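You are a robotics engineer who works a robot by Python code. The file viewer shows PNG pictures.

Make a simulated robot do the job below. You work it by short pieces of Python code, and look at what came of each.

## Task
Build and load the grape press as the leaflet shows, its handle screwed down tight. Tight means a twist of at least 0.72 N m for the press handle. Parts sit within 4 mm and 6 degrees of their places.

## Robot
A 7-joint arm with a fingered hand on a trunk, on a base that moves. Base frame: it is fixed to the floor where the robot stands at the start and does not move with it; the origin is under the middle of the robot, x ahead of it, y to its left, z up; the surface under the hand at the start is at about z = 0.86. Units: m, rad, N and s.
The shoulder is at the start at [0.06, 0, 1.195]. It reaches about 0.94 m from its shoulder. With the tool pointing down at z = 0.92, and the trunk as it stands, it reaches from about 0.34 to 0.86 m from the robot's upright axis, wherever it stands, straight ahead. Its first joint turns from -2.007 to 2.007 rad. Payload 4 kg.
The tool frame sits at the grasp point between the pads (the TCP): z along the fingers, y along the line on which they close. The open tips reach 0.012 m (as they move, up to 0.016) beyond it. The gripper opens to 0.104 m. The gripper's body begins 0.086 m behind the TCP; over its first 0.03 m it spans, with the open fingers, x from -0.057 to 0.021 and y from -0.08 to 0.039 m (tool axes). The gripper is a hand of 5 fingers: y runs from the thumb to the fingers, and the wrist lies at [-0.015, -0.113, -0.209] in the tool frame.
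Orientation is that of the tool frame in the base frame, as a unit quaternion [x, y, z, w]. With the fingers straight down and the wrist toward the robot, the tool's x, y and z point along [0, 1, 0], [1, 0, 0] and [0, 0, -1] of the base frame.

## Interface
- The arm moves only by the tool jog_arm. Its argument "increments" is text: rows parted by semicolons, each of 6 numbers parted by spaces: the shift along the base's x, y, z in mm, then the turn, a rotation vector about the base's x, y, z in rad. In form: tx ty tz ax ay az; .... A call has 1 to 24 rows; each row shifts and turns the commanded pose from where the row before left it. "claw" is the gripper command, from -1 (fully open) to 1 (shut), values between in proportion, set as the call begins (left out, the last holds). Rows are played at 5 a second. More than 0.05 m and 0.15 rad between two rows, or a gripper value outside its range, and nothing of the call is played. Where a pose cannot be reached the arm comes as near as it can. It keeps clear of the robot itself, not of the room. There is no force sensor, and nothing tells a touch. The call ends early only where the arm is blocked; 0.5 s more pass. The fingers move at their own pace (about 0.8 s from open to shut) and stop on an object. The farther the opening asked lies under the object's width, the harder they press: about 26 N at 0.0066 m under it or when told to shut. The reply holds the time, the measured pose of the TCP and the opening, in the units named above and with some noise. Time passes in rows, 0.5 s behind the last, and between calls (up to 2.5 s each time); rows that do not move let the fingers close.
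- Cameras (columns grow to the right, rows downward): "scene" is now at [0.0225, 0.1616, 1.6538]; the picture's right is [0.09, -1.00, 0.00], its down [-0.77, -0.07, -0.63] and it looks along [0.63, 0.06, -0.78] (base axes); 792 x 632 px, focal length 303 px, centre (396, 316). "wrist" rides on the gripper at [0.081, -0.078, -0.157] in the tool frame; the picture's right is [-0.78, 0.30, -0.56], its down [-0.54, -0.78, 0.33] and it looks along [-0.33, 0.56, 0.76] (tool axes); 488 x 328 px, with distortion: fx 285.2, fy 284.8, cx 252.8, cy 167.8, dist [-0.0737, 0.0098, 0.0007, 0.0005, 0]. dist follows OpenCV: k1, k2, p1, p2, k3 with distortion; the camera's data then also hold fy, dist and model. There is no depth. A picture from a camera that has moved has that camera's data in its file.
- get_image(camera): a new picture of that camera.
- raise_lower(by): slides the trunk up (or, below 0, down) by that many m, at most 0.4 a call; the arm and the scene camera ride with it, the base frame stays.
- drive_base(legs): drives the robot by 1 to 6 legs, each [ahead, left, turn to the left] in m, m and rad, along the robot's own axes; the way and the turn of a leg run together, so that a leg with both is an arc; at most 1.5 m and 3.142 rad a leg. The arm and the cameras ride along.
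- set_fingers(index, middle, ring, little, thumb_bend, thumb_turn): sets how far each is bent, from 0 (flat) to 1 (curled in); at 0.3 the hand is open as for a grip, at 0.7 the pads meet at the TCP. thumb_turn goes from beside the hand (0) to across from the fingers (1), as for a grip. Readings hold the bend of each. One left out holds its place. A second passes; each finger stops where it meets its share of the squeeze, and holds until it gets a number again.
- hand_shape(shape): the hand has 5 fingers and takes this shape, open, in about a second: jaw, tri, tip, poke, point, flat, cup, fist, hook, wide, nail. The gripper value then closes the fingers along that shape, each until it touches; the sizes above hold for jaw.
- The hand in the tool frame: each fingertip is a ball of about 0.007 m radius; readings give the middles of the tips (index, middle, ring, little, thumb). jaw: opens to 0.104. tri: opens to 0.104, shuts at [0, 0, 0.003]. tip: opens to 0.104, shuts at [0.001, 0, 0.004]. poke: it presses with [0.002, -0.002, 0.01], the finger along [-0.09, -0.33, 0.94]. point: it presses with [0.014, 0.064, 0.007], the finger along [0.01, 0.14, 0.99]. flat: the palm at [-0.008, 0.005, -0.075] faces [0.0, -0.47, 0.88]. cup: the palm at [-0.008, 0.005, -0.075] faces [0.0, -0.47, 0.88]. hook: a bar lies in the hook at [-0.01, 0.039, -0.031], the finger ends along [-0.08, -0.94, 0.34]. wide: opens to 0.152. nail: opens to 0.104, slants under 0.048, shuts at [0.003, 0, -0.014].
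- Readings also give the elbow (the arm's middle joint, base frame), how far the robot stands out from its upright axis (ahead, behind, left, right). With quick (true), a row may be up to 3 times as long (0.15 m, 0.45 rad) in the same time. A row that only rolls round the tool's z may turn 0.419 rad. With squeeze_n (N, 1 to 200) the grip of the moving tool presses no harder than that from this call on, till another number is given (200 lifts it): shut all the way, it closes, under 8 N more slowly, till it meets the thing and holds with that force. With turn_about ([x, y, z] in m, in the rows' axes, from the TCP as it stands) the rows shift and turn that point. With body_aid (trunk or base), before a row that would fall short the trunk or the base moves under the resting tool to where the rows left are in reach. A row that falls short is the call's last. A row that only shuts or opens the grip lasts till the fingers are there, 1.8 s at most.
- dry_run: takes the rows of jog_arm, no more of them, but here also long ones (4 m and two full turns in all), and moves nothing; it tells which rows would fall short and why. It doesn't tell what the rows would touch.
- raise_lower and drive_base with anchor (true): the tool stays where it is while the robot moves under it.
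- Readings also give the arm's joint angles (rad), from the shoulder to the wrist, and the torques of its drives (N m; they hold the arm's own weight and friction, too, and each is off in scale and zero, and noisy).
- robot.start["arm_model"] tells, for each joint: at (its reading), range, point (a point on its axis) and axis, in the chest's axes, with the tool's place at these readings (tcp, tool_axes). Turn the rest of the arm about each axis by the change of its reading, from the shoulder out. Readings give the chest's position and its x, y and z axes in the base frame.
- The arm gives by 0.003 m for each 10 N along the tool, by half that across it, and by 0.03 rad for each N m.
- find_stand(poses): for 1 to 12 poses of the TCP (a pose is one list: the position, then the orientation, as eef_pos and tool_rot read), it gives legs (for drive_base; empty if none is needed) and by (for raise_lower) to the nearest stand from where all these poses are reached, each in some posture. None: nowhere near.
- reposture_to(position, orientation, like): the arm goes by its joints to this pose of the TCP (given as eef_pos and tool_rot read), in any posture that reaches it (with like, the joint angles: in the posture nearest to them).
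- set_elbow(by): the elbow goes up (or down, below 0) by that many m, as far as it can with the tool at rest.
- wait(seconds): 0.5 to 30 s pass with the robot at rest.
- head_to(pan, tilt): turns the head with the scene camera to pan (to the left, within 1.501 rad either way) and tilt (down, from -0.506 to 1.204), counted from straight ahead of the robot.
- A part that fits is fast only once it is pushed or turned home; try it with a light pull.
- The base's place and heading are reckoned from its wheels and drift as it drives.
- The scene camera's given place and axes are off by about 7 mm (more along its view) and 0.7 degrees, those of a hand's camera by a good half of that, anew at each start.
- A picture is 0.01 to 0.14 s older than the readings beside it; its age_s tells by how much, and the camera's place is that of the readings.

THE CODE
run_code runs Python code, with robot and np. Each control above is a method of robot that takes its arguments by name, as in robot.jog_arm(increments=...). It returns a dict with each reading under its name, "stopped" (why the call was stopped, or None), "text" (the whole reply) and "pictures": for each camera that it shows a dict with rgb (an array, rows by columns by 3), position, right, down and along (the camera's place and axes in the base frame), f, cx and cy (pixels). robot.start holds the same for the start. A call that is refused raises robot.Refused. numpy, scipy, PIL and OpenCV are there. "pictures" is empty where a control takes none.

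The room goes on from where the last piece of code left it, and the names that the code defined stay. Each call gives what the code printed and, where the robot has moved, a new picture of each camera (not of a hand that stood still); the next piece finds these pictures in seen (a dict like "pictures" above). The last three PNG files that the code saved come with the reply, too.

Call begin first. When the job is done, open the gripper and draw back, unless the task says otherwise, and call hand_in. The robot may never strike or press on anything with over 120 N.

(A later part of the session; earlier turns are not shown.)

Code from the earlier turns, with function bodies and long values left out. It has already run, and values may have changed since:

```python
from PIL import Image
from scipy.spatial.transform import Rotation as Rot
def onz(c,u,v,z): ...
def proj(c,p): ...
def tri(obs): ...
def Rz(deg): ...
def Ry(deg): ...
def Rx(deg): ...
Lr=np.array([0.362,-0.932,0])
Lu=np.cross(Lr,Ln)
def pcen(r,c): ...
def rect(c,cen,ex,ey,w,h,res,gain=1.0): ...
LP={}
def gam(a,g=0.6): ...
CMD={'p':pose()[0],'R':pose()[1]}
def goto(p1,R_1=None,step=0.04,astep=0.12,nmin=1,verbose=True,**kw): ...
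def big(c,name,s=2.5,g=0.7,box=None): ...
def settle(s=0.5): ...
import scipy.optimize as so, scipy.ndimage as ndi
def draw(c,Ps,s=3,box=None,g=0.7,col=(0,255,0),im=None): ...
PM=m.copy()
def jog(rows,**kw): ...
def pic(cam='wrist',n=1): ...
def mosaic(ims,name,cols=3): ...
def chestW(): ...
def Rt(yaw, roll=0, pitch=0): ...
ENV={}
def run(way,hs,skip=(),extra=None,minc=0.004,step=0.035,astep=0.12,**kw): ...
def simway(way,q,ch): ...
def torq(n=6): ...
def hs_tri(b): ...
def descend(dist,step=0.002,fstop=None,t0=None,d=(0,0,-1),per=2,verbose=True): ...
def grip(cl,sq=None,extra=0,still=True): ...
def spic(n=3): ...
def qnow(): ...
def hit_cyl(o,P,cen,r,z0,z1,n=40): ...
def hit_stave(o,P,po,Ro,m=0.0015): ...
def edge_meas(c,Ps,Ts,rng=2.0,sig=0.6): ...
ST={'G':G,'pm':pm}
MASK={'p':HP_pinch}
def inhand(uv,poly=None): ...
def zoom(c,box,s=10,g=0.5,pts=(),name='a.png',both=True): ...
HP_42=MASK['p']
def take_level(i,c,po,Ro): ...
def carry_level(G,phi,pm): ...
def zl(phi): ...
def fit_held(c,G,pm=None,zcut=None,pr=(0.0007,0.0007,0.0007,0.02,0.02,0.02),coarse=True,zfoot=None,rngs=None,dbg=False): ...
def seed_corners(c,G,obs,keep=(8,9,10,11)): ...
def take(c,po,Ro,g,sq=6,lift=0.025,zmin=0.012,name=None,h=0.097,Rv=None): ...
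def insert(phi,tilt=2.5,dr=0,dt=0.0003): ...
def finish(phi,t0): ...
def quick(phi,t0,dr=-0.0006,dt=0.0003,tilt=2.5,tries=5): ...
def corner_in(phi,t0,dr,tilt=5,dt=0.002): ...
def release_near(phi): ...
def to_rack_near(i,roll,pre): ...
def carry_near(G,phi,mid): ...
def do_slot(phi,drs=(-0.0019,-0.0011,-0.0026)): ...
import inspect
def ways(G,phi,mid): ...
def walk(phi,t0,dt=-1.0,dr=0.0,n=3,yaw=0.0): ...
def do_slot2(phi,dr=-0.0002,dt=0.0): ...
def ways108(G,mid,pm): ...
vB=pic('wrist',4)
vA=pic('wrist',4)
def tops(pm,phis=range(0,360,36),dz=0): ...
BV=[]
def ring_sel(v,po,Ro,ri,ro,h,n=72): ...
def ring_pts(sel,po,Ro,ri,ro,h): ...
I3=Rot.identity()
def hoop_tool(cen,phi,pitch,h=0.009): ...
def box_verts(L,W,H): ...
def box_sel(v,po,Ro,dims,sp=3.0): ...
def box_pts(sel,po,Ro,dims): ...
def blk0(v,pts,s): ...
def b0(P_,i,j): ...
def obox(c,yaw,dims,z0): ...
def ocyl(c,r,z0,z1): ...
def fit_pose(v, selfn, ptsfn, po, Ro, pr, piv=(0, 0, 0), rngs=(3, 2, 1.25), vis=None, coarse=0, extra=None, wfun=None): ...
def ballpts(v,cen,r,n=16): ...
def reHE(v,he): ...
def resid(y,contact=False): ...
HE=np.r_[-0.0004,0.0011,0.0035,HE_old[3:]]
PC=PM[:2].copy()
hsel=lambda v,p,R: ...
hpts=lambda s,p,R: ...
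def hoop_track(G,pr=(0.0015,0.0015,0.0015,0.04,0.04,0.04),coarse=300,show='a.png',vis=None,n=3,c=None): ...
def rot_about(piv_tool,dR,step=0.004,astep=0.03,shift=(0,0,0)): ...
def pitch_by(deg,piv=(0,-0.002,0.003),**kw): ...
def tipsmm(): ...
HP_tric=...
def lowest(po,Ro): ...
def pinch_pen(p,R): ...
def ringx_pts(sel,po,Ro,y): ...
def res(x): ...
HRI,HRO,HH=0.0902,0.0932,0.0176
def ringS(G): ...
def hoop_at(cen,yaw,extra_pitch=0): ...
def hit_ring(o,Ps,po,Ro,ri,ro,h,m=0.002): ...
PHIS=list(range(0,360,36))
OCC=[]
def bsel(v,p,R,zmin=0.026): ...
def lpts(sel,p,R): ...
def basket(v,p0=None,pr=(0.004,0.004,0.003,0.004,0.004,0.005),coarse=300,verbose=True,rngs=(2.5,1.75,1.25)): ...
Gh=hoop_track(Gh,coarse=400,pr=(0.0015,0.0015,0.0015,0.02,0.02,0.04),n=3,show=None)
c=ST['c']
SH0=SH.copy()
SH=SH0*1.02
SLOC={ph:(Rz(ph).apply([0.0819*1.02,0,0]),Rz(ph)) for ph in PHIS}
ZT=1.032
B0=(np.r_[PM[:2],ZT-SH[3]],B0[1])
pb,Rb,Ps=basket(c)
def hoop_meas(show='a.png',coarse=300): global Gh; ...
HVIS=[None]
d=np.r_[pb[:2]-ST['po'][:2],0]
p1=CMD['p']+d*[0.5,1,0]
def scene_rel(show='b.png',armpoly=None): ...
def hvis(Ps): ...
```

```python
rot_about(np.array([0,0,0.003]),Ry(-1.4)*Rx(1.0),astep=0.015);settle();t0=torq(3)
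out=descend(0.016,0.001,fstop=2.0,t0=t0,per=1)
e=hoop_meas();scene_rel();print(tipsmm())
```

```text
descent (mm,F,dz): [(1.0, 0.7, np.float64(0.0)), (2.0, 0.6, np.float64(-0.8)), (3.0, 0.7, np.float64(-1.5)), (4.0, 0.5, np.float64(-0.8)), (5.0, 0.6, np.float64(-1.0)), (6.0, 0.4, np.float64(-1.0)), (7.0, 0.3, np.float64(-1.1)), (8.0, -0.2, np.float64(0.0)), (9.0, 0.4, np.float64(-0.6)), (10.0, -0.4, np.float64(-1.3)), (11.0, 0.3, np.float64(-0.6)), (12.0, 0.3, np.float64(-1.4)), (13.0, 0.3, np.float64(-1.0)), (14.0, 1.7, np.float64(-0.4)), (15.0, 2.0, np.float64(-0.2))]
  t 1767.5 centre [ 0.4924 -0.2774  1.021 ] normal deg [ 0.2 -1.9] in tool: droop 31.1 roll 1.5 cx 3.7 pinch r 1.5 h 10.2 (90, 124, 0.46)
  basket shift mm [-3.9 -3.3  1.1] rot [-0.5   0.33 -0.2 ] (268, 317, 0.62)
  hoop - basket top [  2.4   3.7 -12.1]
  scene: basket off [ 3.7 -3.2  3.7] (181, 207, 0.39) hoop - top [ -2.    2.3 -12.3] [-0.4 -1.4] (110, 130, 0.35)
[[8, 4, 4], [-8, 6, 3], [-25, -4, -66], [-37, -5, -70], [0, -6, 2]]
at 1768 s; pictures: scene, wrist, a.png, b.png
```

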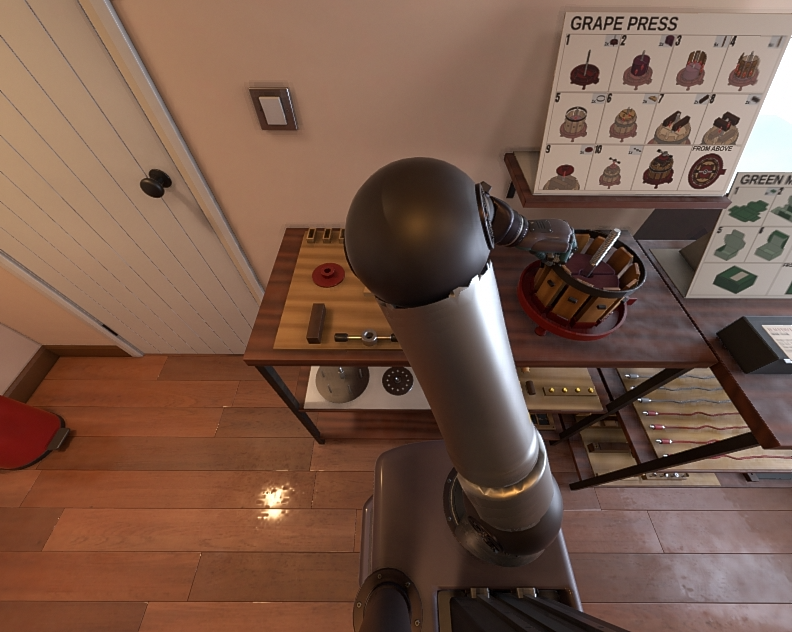

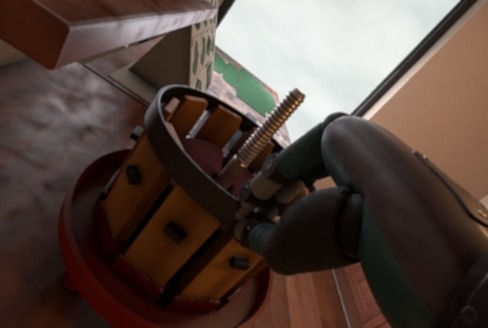

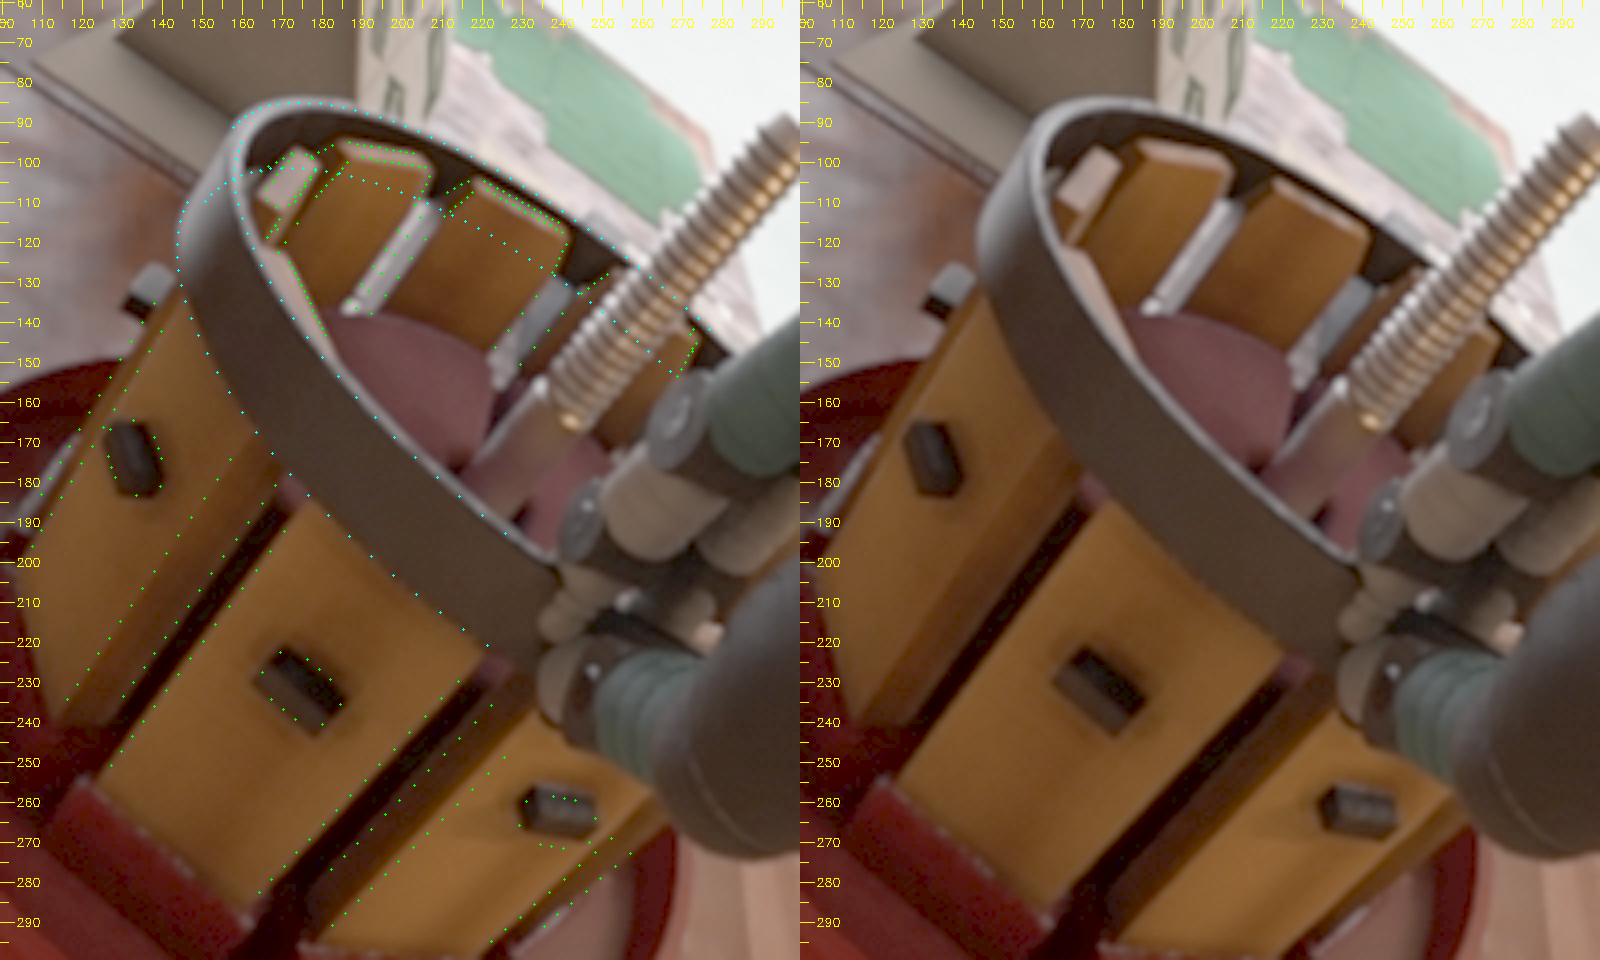

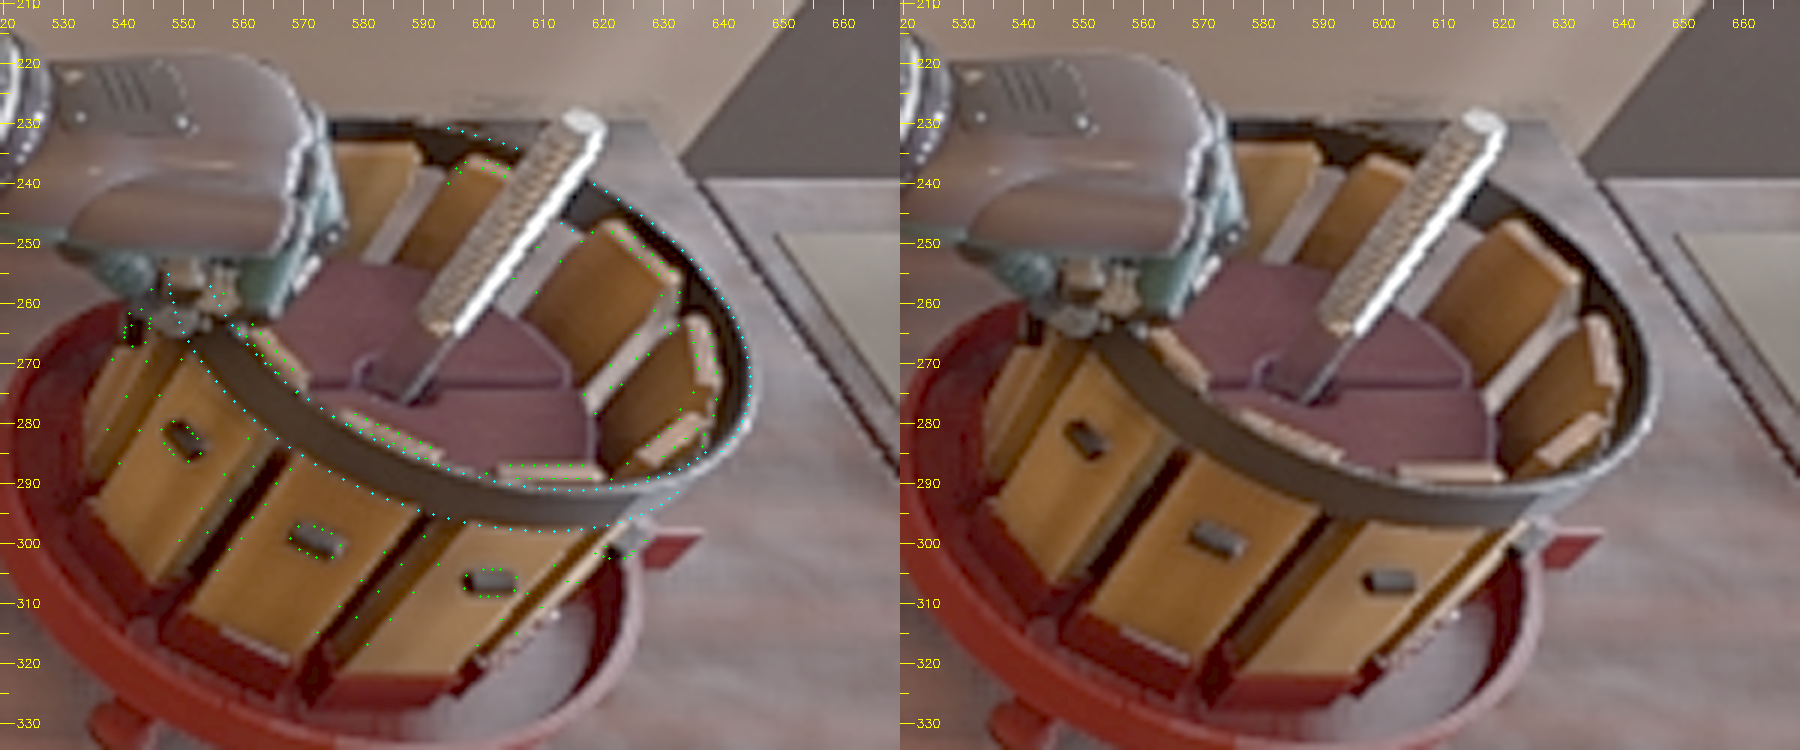

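```python
jog([np.r_[0,0,1.0,0,0,0]]*2);grip(0.8);s1=spic(3);big(s1,'a.png',6,0.55,(515,210,670,345))
goto(CMD['p']+[0,0.002,0.022],step=0.003,verbose=False);grip(0.6,still=False)
run([(CMD['p']+[0,0.03,0.03],CMD['R'])],hs_tri(0.62),step=0.008);settle();c=pic('wrist',4);big(c,'b.png',3,0.55);s1=spic(4);big(s1,'c.png',6,0.55,(515,210,670,345));
```

```text
grip w 0.0101 [0.68, 0.68, 1.0, 1.0, 0.66, 1.0] [[9.1, 10.1, 3.8], [-9.5, 11.2, 2.7], [-25.1, -3.7, -66.5], [-37.0, -5.3, -70.3], [0.3, -11.9, 3.2]]
grip w 0.0214 [0.62, 0.62, 0.95, 0.96, 0.62, 1.0] [[8.7, 17.7, 3.5], [-8.1, 18.7, 3.6], [-25.0, -6.6, -56.0], [-35.8, -9.4, -62.5], [-0.5, -17.7, 2.0]]
clearance: {'st108': (16, 'thumb', 0), 'st72': (18, 'thumb', 0)} ik err 0.0000 margin 0.80 minq6 1.07 q [-0.9   0.49 -1.04  1.75 -0.81  1.17  1.87]
 cmd [ 0.4917 -0.1541  1.0911] err mm [-2.9  2.6 -1.2] deg [-0.2  0.2  0.1] w 0.0218 q [-0.88  0.45 -0.98  1.76 -0.86  1.2   1.91]
at 1775 s; pictures: scene, wrist, a.png, b.png, c.png
```

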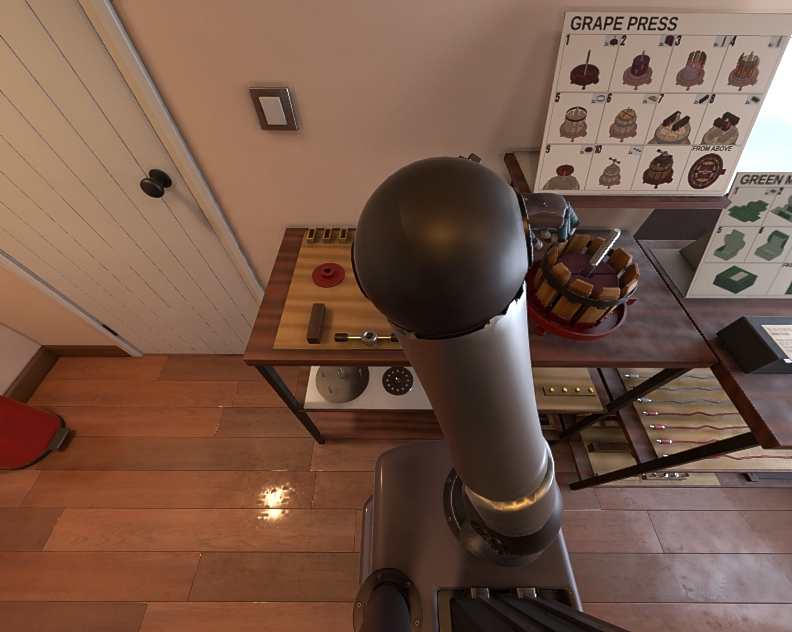

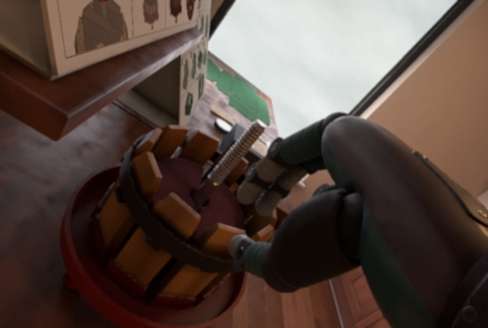

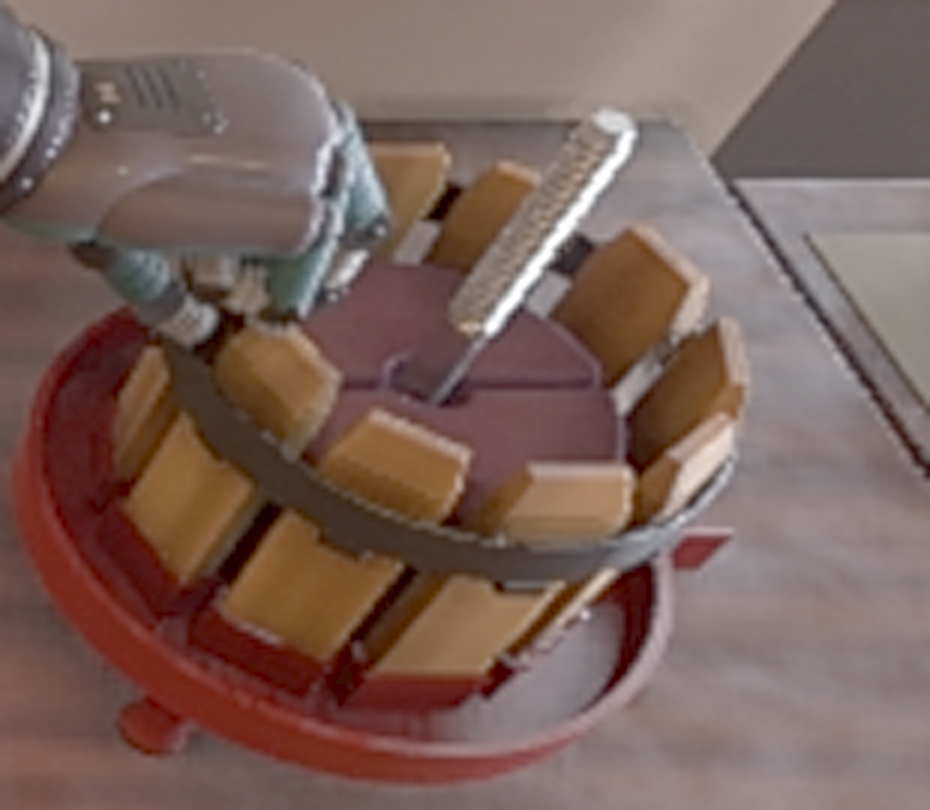

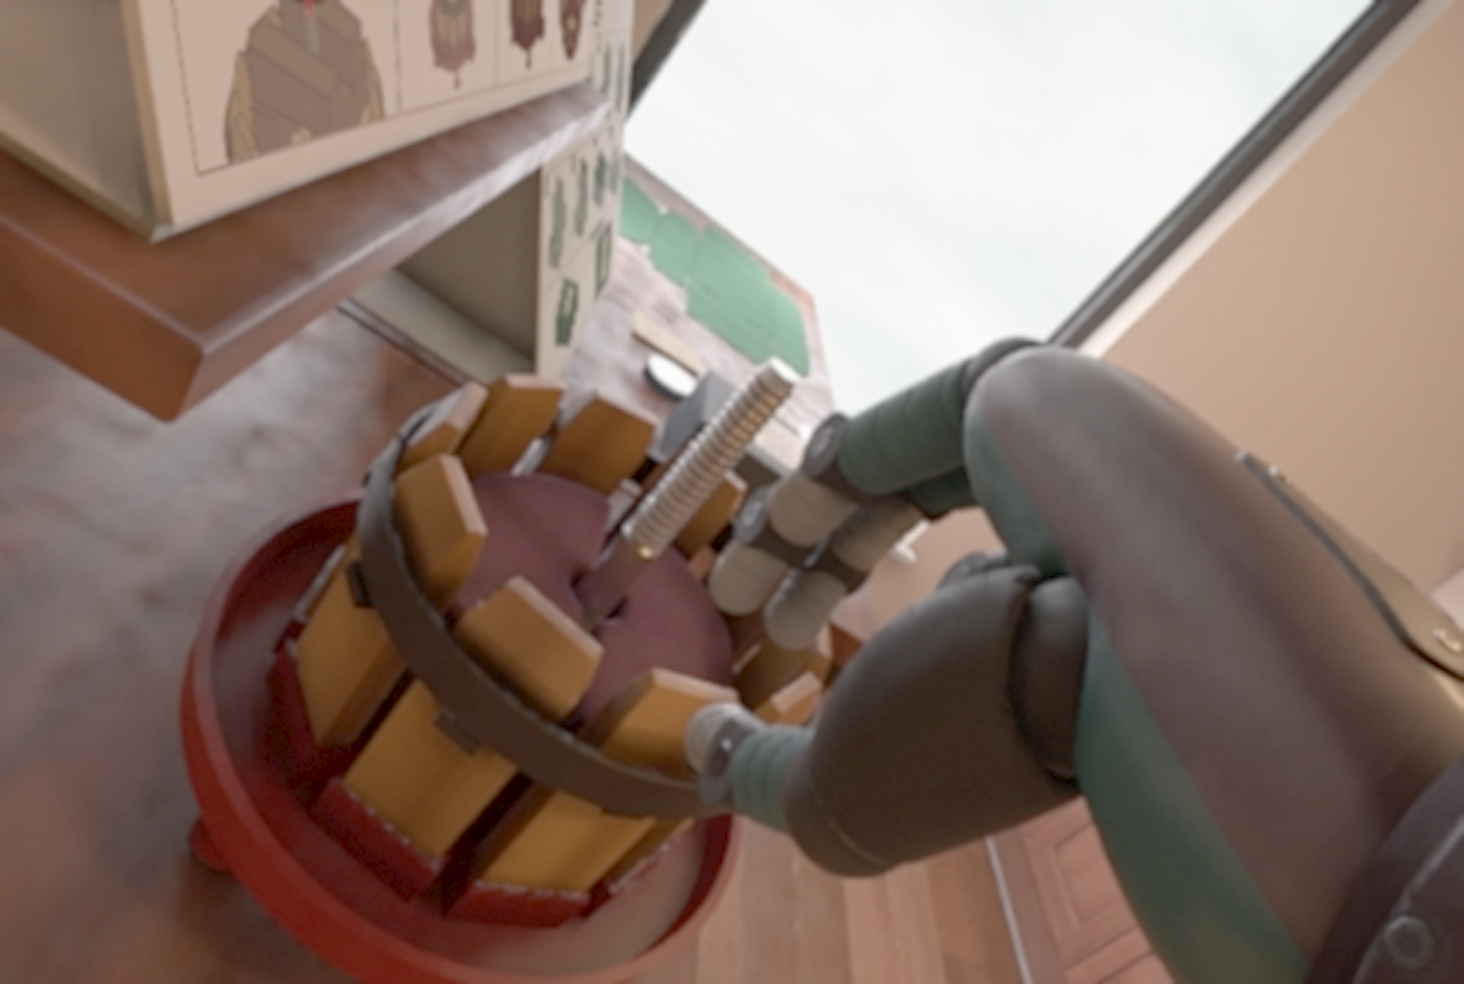

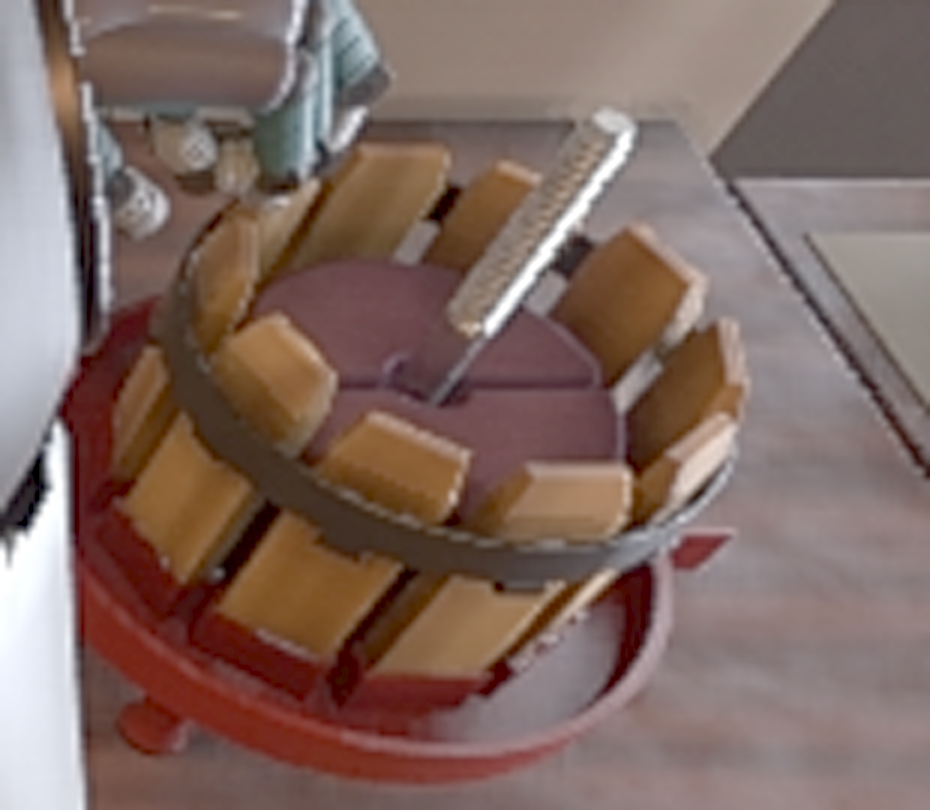

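```python
MASK['p']=HP_42
ST['po']=np.r_[ST['pb'][:2],0.992];ST['Ro']=I3
pb,Rb,Ps=basket(c,ST['pb'],pr=(0.003,0.003,0.002,0.003,0.003,0.004));ST['pb']=pb
def hvis(Ps):
    ok=~hit_cyl(c['position'],Ps,pb[:2],0.0705,0.9,0.99)
    for ph in PHIS: ok&=~hit_stave(c['position'],Ps,pb+Rb.apply(SLOC[ph][0]),Rb*SLOC[ph][1],m=0.0005)
    return ok
po,Ro,inf,Ph=fit_pose(c,hsel,hpts,np.r_[pb[:2],pb[2]+0.0838],I3,(0.0015,0.0015,0.003,0.02,0.02,1e-4),vis=hvis,coarse=300);print('hoop - floor',po-pb,'lug top',SH[6]+SH[8]/2,np.degrees(Ro.apply([0,0,1])[:2]),inf)
ST['po'],ST['Ro']=po,Ro;scene_rel('a.png',armpoly=np.array([[480,190],[585,200],[582,232],[560,250],[530,262],[525,330],[480,330]],np.float32))
print(type(LP),LP.keys() if isinstance(LP,dict) else len(LP));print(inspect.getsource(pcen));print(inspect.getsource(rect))
```

```text
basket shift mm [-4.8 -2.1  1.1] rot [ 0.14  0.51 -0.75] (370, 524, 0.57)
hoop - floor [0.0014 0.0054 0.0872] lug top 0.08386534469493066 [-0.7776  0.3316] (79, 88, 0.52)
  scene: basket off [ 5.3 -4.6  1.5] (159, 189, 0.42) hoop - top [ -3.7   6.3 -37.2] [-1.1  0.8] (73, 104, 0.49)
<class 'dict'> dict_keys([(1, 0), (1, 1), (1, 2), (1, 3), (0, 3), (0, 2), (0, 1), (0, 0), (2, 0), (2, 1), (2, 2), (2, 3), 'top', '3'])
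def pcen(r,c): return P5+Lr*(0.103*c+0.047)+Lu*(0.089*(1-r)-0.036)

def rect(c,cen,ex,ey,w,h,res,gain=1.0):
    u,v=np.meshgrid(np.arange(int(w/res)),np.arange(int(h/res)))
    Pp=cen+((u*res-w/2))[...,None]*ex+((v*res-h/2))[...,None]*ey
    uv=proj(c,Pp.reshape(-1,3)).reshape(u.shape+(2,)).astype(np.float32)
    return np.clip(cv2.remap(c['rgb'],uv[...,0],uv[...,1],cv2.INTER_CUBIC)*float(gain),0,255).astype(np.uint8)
at 1775 s; pictures: a.png
```

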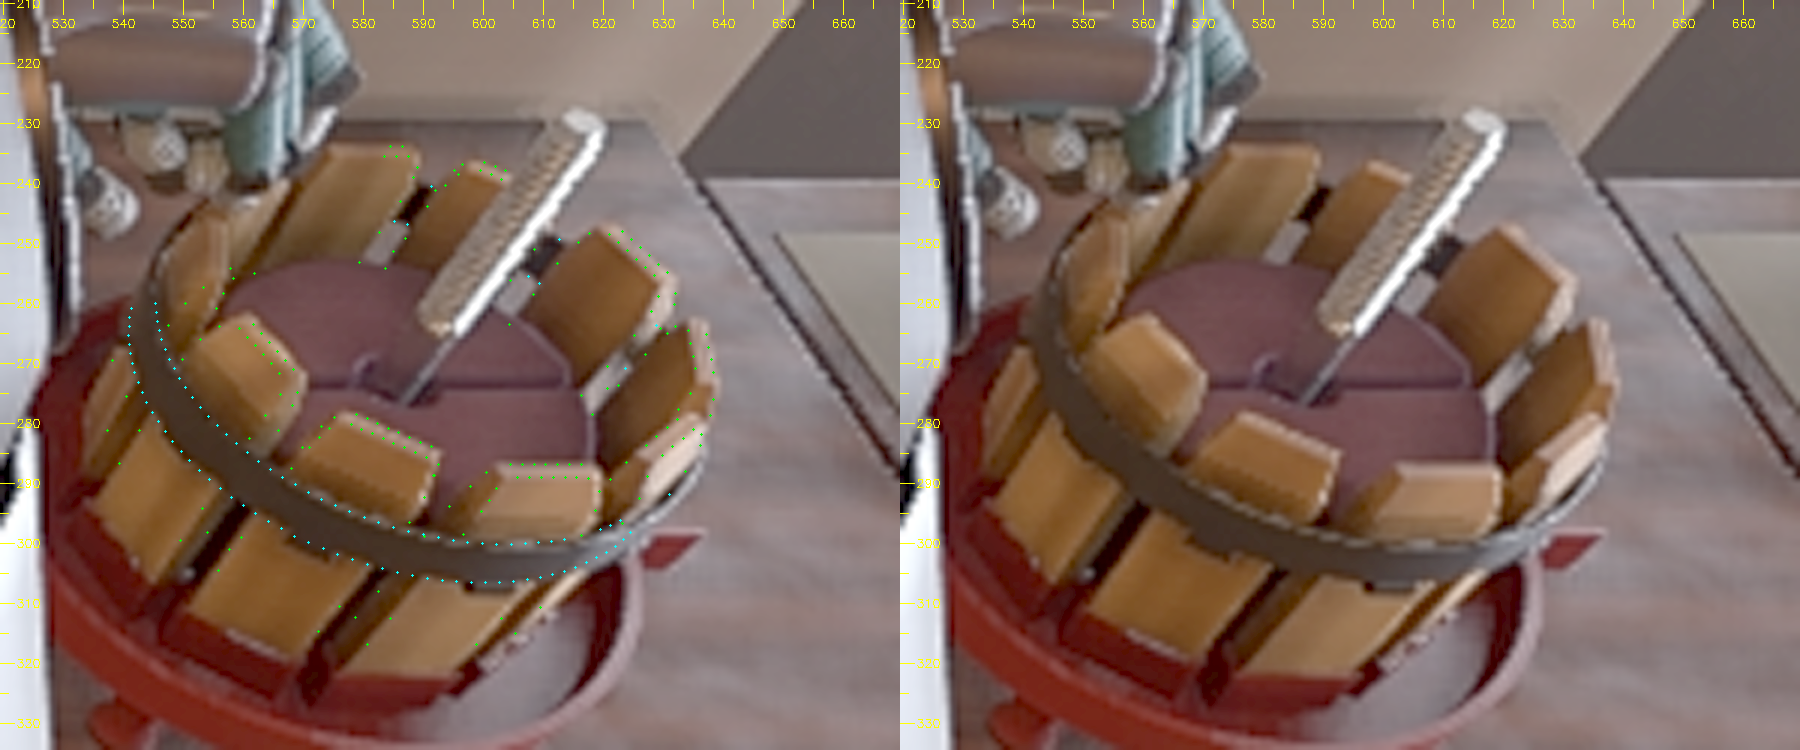

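```python
def pan(k,key=None,res=0.00017,g=0.8): return gam(rect(LP[k if key is None else key],pcen(*k),Lr,-Lu,0.108,0.094,res),g)
mosaic([pan((1,1)),pan((1,2)),pan((1,3)),pan((2,0)),pan((2,1)),pan((2,2))],'a.png',3)
Image.fromarray(pan((2,3),'top',res=0.00009)).save('b.png')
```

```text
at 1775 s; pictures: a.png, b.png
```

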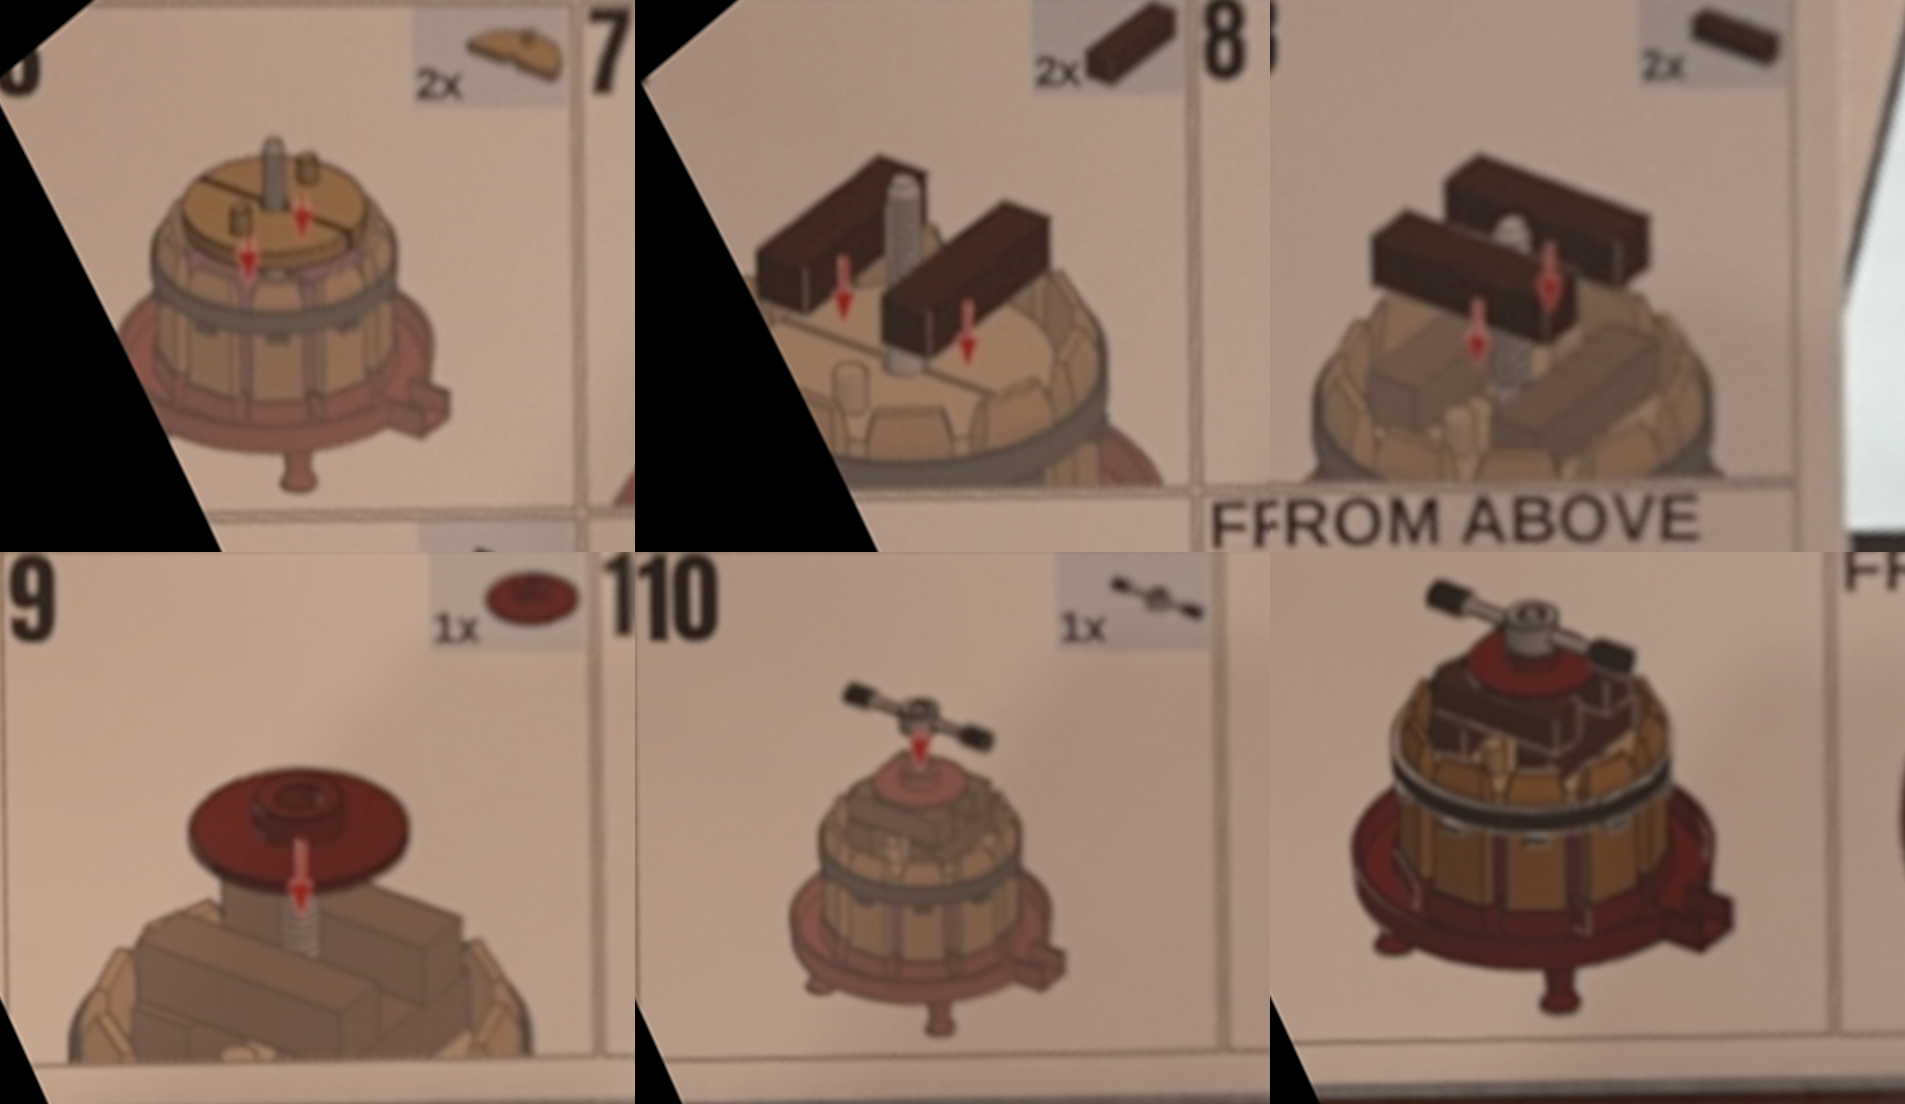

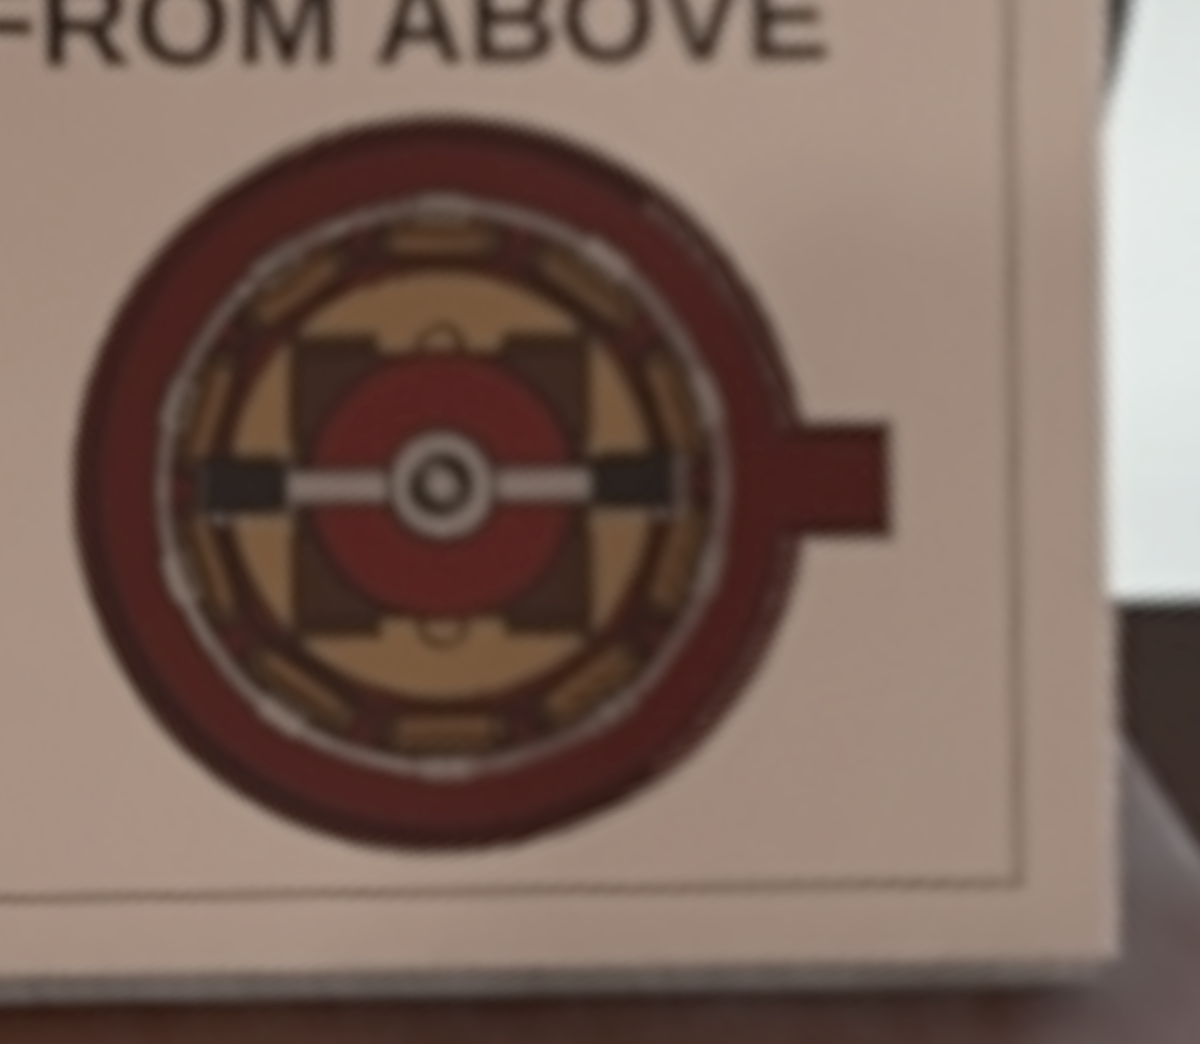

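```python
def lid_edges(v,po,Ro,y,sp=0.004):
    # y: R,gap,notch,t,kx,rk,hk ; returns parametric selection (kind,param)
    Rl,g,rn,t,kx,rk,hk=y;cl=Ro.inv().apply(v['position']-po);sel=[]
    a0=np.arccos(g/Rl)
    for s in np.linspace(-0.97,0.97,int(2*a0*Rl/sp)):
        a=s*a0;n=np.array([np.cos(a),np.sin(a)]);sel.append((0,s))
        if n@(cl[:2]-Rl*n)>0.25*(cl[2]-t): sel.append((1,s))
    for s in np.linspace(0.05,0.95,14):
        for sg in(-1,1):
            sel.append((2,sg*s))
            if g-cl[0]>0.25*(cl[2]-t): sel.append((3,sg*s))
    for s in np.linspace(-0.8,0.8,7): sel.append((4,s))
    b=np.arctan2(cl[1],cl[0]-kx)
    for a in np.linspace(-np.pi,np.pi,14,endpoint=False): sel.append((5,b+a))
    if np.hypot(cl[0]-kx,cl[1])>0.3*cl[2]:
        for a in np.linspace(-1.1,1.1,5): sel.append((6,b+a))
        for sg in(-1,1):
            for k in(7,8): sel.append((k,b+sg*np.pi/2))
    sel=np.array(sel);P_,_=lid_pts(sel,np.zeros(3),I3,y)
    ok=(sel[:,0]>4)|~hit_cyl(cl,P_,np.array([kx,0]),rk+0.001,t,t+hk+0.001)
    return sel[ok]
def lid_pts(sel,po,Ro,y):
    Rl,g,rn,t,kx,rk,hk=y;k=sel[:,0].astype(int);s=sel[:,1];P_=np.zeros((len(s),3));T_=np.zeros((len(s),3))
    def circ(m,cx,r,a,z): P_[m]=np.c_[cx+r*np.cos(a),r*np.sin(a),z+0*a];T_[m]=np.c_[-np.sin(a),np.cos(a),0*a]
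    for kk,z in((0,t),(1,0)): m=k==kk;circ(m,0,Rl,s[m]*np.arccos(g/Rl),z)
    for kk,z in((2,t),(3,0)): m=k==kk;P_[m]=np.c_[g+0*s[m],np.sign(s[m])*(rn+np.abs(s[m])*(Rl-rn)),z+0*s[m]];T_[m]=[0,1,0]
    m=k==4;circ(m,0,rn,s[m]*1.4,t);m=k==5;circ(m,kx,rk,s[m],t+hk);m=k==6;circ(m,kx,rk,s[m],t)
    for kk,f in((7,0.3),(8,0.7)): m=k==kk;circ(m,kx,rk,s[m],t+hk*f);T_[m]=[0,0,1]
    return po+Ro.apply(P_),Ro.apply(T_)
MASK['p']=HP_42
B0v,B1v=reHE(BV[0],HE),reHE(BV[1],HE)
zt=0.884
for v,pts in((B0v,[(298,505),(309,516),(683,723)]),(B1v,[(1386-960,594),(1394-960,604)])):
    print([np.round(onz(v,(u+.5)/3-.5,(w+.5)/3-.5,zt),4) for u,w in pts])
print(tri([(B0v,158/3,230/3),(B1v,(1220-960)/3,348/3)]),tri([(B0v,590/3,513/3),(B1v,(1612-960)/3,550/3)]))
```

```text
[array([0.5301, 0.0849, 0.884 ]), array([0.5289, 0.0806, 0.884 ]), array([ 0.5293, -0.0591,  0.884 ])]
[array([0.5311, 0.0842, 0.884 ]), array([0.5289, 0.0809, 0.884 ])]
(array([0.5734, 0.155 , 0.902 ]), [array([-0.1, -0.7]), array([0.1, 0.6])]) (array([0.5717, 0.0094, 0.8988]), [array([-0. ,  0.3]), array([-0.1, -0.3])])
at 1775 s; pictures: none, as the robot has not moved
```

```python
vs=[B0v,B1v];LY=np.array([0.070,0.001,0.0105,0.012,0.045,0.007,0.017])
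X=np.array([[0.529,0.155,0],[0.529,0.155,0],[0.528,0.011,0],[0.528,0.011,0]]);pairs=[(0,0),(0,1),(1,0),(1,1)]
zb=0.873
for rng in (3,2.5,2,1.5,1.25):
    ms=[]
    for (l,i),x in zip(pairs,X):
        v=vs[i];p_=np.r_[x[:2],zb];R_=Rot.from_rotvec([0,0,x[2]]);sel=lid_edges(v,p_,R_,LY);Ps,Ts=lid_pts(sel,p_,R_,LY);q,nn,ok,w=edge_meas(v,Ps,Ts,rng);ok&=~inhand(q);ms.append((v,sel[ok],q[ok],nn[ok]))
    def res(z,split=False):
        out=[]
        for j,(v,sel,q,nn) in enumerate(ms):
            x=z[7+3*j:10+3*j];e=((proj(v,lid_pts(sel,np.r_[x[:2],zb],Rot.from_rotvec([0,0,x[2]]),z[:7])[0])-q)*nn).sum(1)/0.4;out.append(e*0.4 if split else e/np.sqrt(np.sqrt(1+e*e)))
        return out if split else np.concatenate(out)
    s=so.least_squares(res,np.r_[LY,X.ravel()],x_scale=0.001);LY=s.x[:7];X=s.x[7:].reshape(-1,3)
print(np.round(LY*1000,1),X,[round(float(np.median(np.abs(e))),2) for e in res(s.x,True)])
ims=[]
for i,v in enumerate(vs):
    Ps=np.vstack([lid_pts(ms[j][1],np.r_[X[j][:2],zb],Rot.from_rotvec([0,0,X[j][2]]),LY)[0] for j in range(4) if pairs[j][1]==i]);ims.append(draw(v,Ps,4,(0,35,250,250),g=0.8))
mosaic(ims,'a.png',2);LIDX=X.copy()
```

```text
[73.2  2.5 11.4  0.5 47.   7.9 19.6] [[ 0.5285  0.1584 -0.0044]
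 [ 0.5321  0.1546 -0.0133]
 [ 0.5271  0.009  -0.0112]
 [ 0.5303  0.0037 -0.0104]] [0.25, 0.13, 0.13, 0.13]
at 1775 s; pictures: a.png
```

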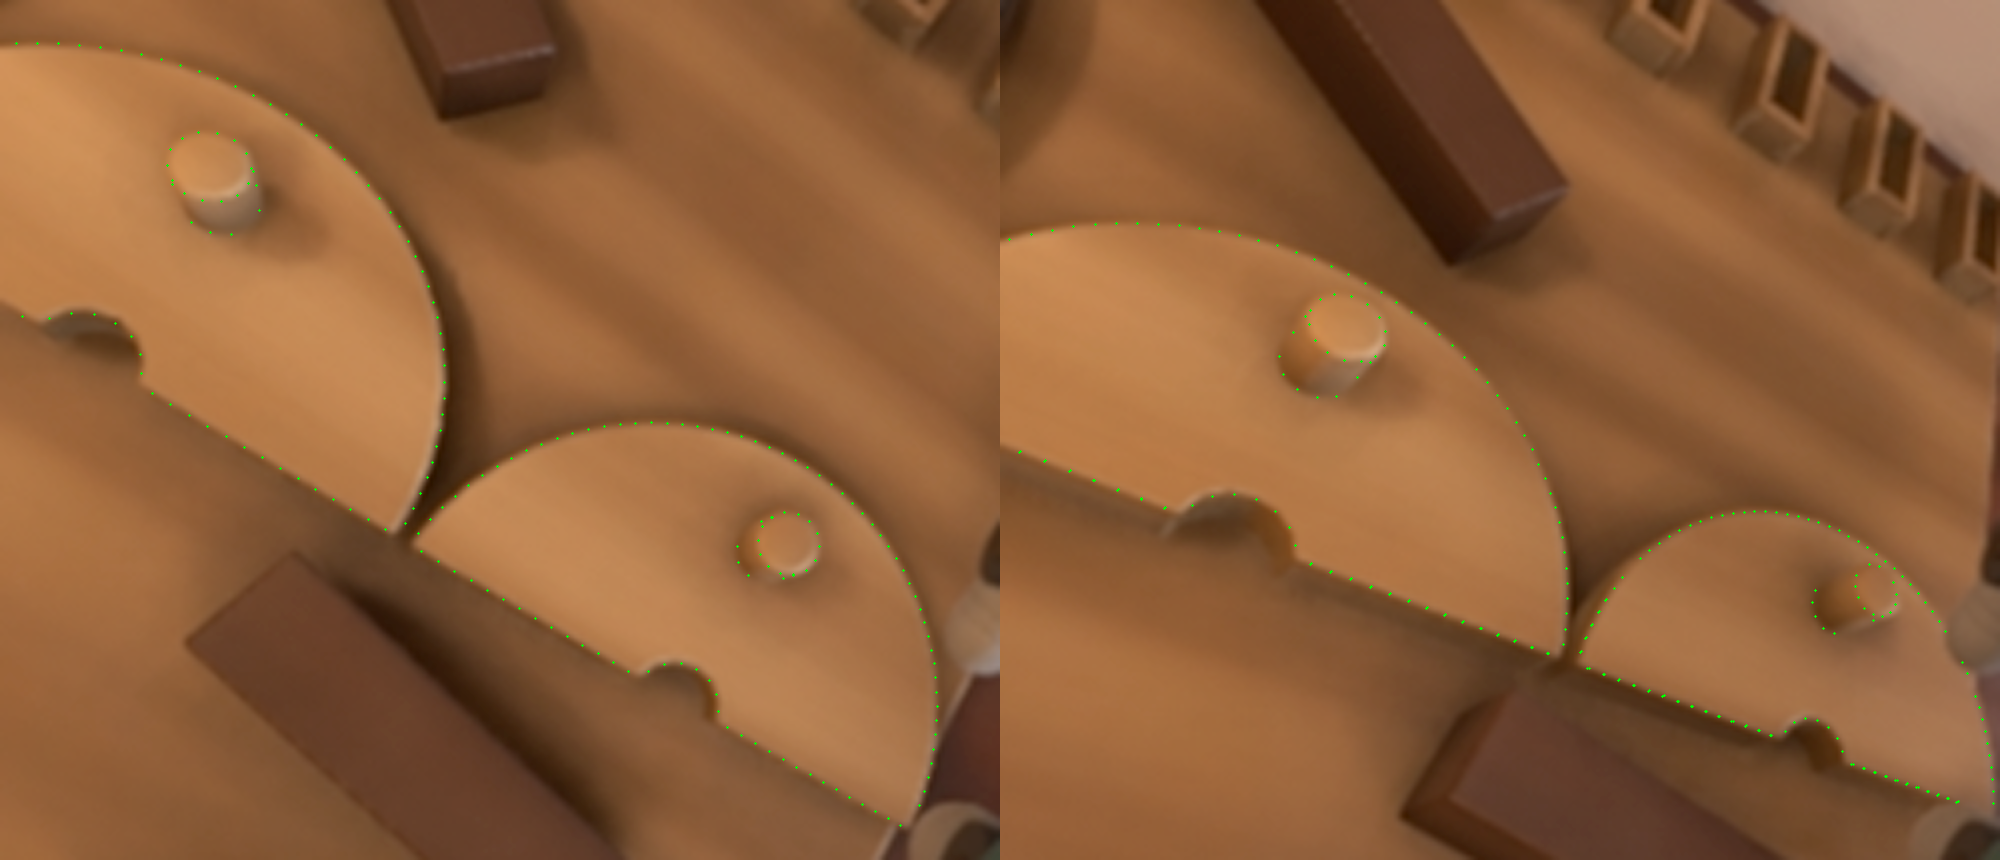

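```python
LY=np.array([0.0704,0.002,0.011,0.012,0.0452,0.0076,0.0189]);LV=[c]
ENV['hoop']=ocyl(PC,0.096,0.985,1.012)
for p,R in [(np.array([0.50,-0.12,1.16]),Rt(-80,0,-22)),(np.array([0.46,-0.14,1.15]),Rt(-40,-10,-15)),(np.array([0.45,-0.13,1.09]),Rt(-35,-15,-20))]:
    print(*simway([(CMD['p'],CMD['R']),(p,R)],qnow(),chestW())[0]);run([(p,R)],hs_tri(0.62),step=0.015,astep=0.07);settle();LV.append(pic('wrist',4))
mosaic([big(v,None,2,0.55) for v in LV],'a.png',2)
```

```text
[0] amp 0.5 mg 0.56 q6min 1.20 e 0.000 q [-0.95  0.25 -0.96  1.64 -0.86  1.28  1.64]
clearance: {} ik err 0.0000 margin 0.59 minq6 1.19 q [-1.    0.27 -1.04  1.64 -0.82  1.26  1.62]
 cmd [ 0.5  -0.12  1.16] err mm [-2.7  3.4 -0.9] deg [-0.2  0.1  0. ] w 0.0218 q [-0.97  0.23 -0.96  1.66 -0.87  1.29  1.66]
[0] amp 0.9 mg 0.01 q6min 1.04 e 0.003 q [-1.03 -0.3  -0.9   1.93 -1.15  1.04  1.13]
clearance: {} ik err 0.0000 margin 0.06 minq6 0.97 q [-0.82 -0.25 -0.76  1.93 -1.07  0.97  1.09]
 cmd [ 0.46 -0.14  1.15] err mm [-3.2  2.3 -0.2] deg [-0.4 -0.3  0.1] w 0.0218 q [-0.93 -0.29 -0.82  1.95 -1.13  1.02  1.14]
[0] amp 1.2 mg 0.03 q6min 0.87 e 0.000 q [-0.89 -0.26 -0.8   2.17 -1.38  0.87  1.34]
clearance: {} ik err 0.0000 margin 0.06 minq6 0.78 q [-0.59 -0.21 -0.55  2.17 -1.31  0.78  1.32]
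 cmd [ 0.45 -0.13  1.09] err mm [-4.4  2.3 -2.3] deg [-0.1  0.3  0.2] w 0.0218 q [-0.77 -0.25 -0.69  2.18 -1.35  0.84  1.33]
at 1783 s; pictures: scene, wrist, a.png
```

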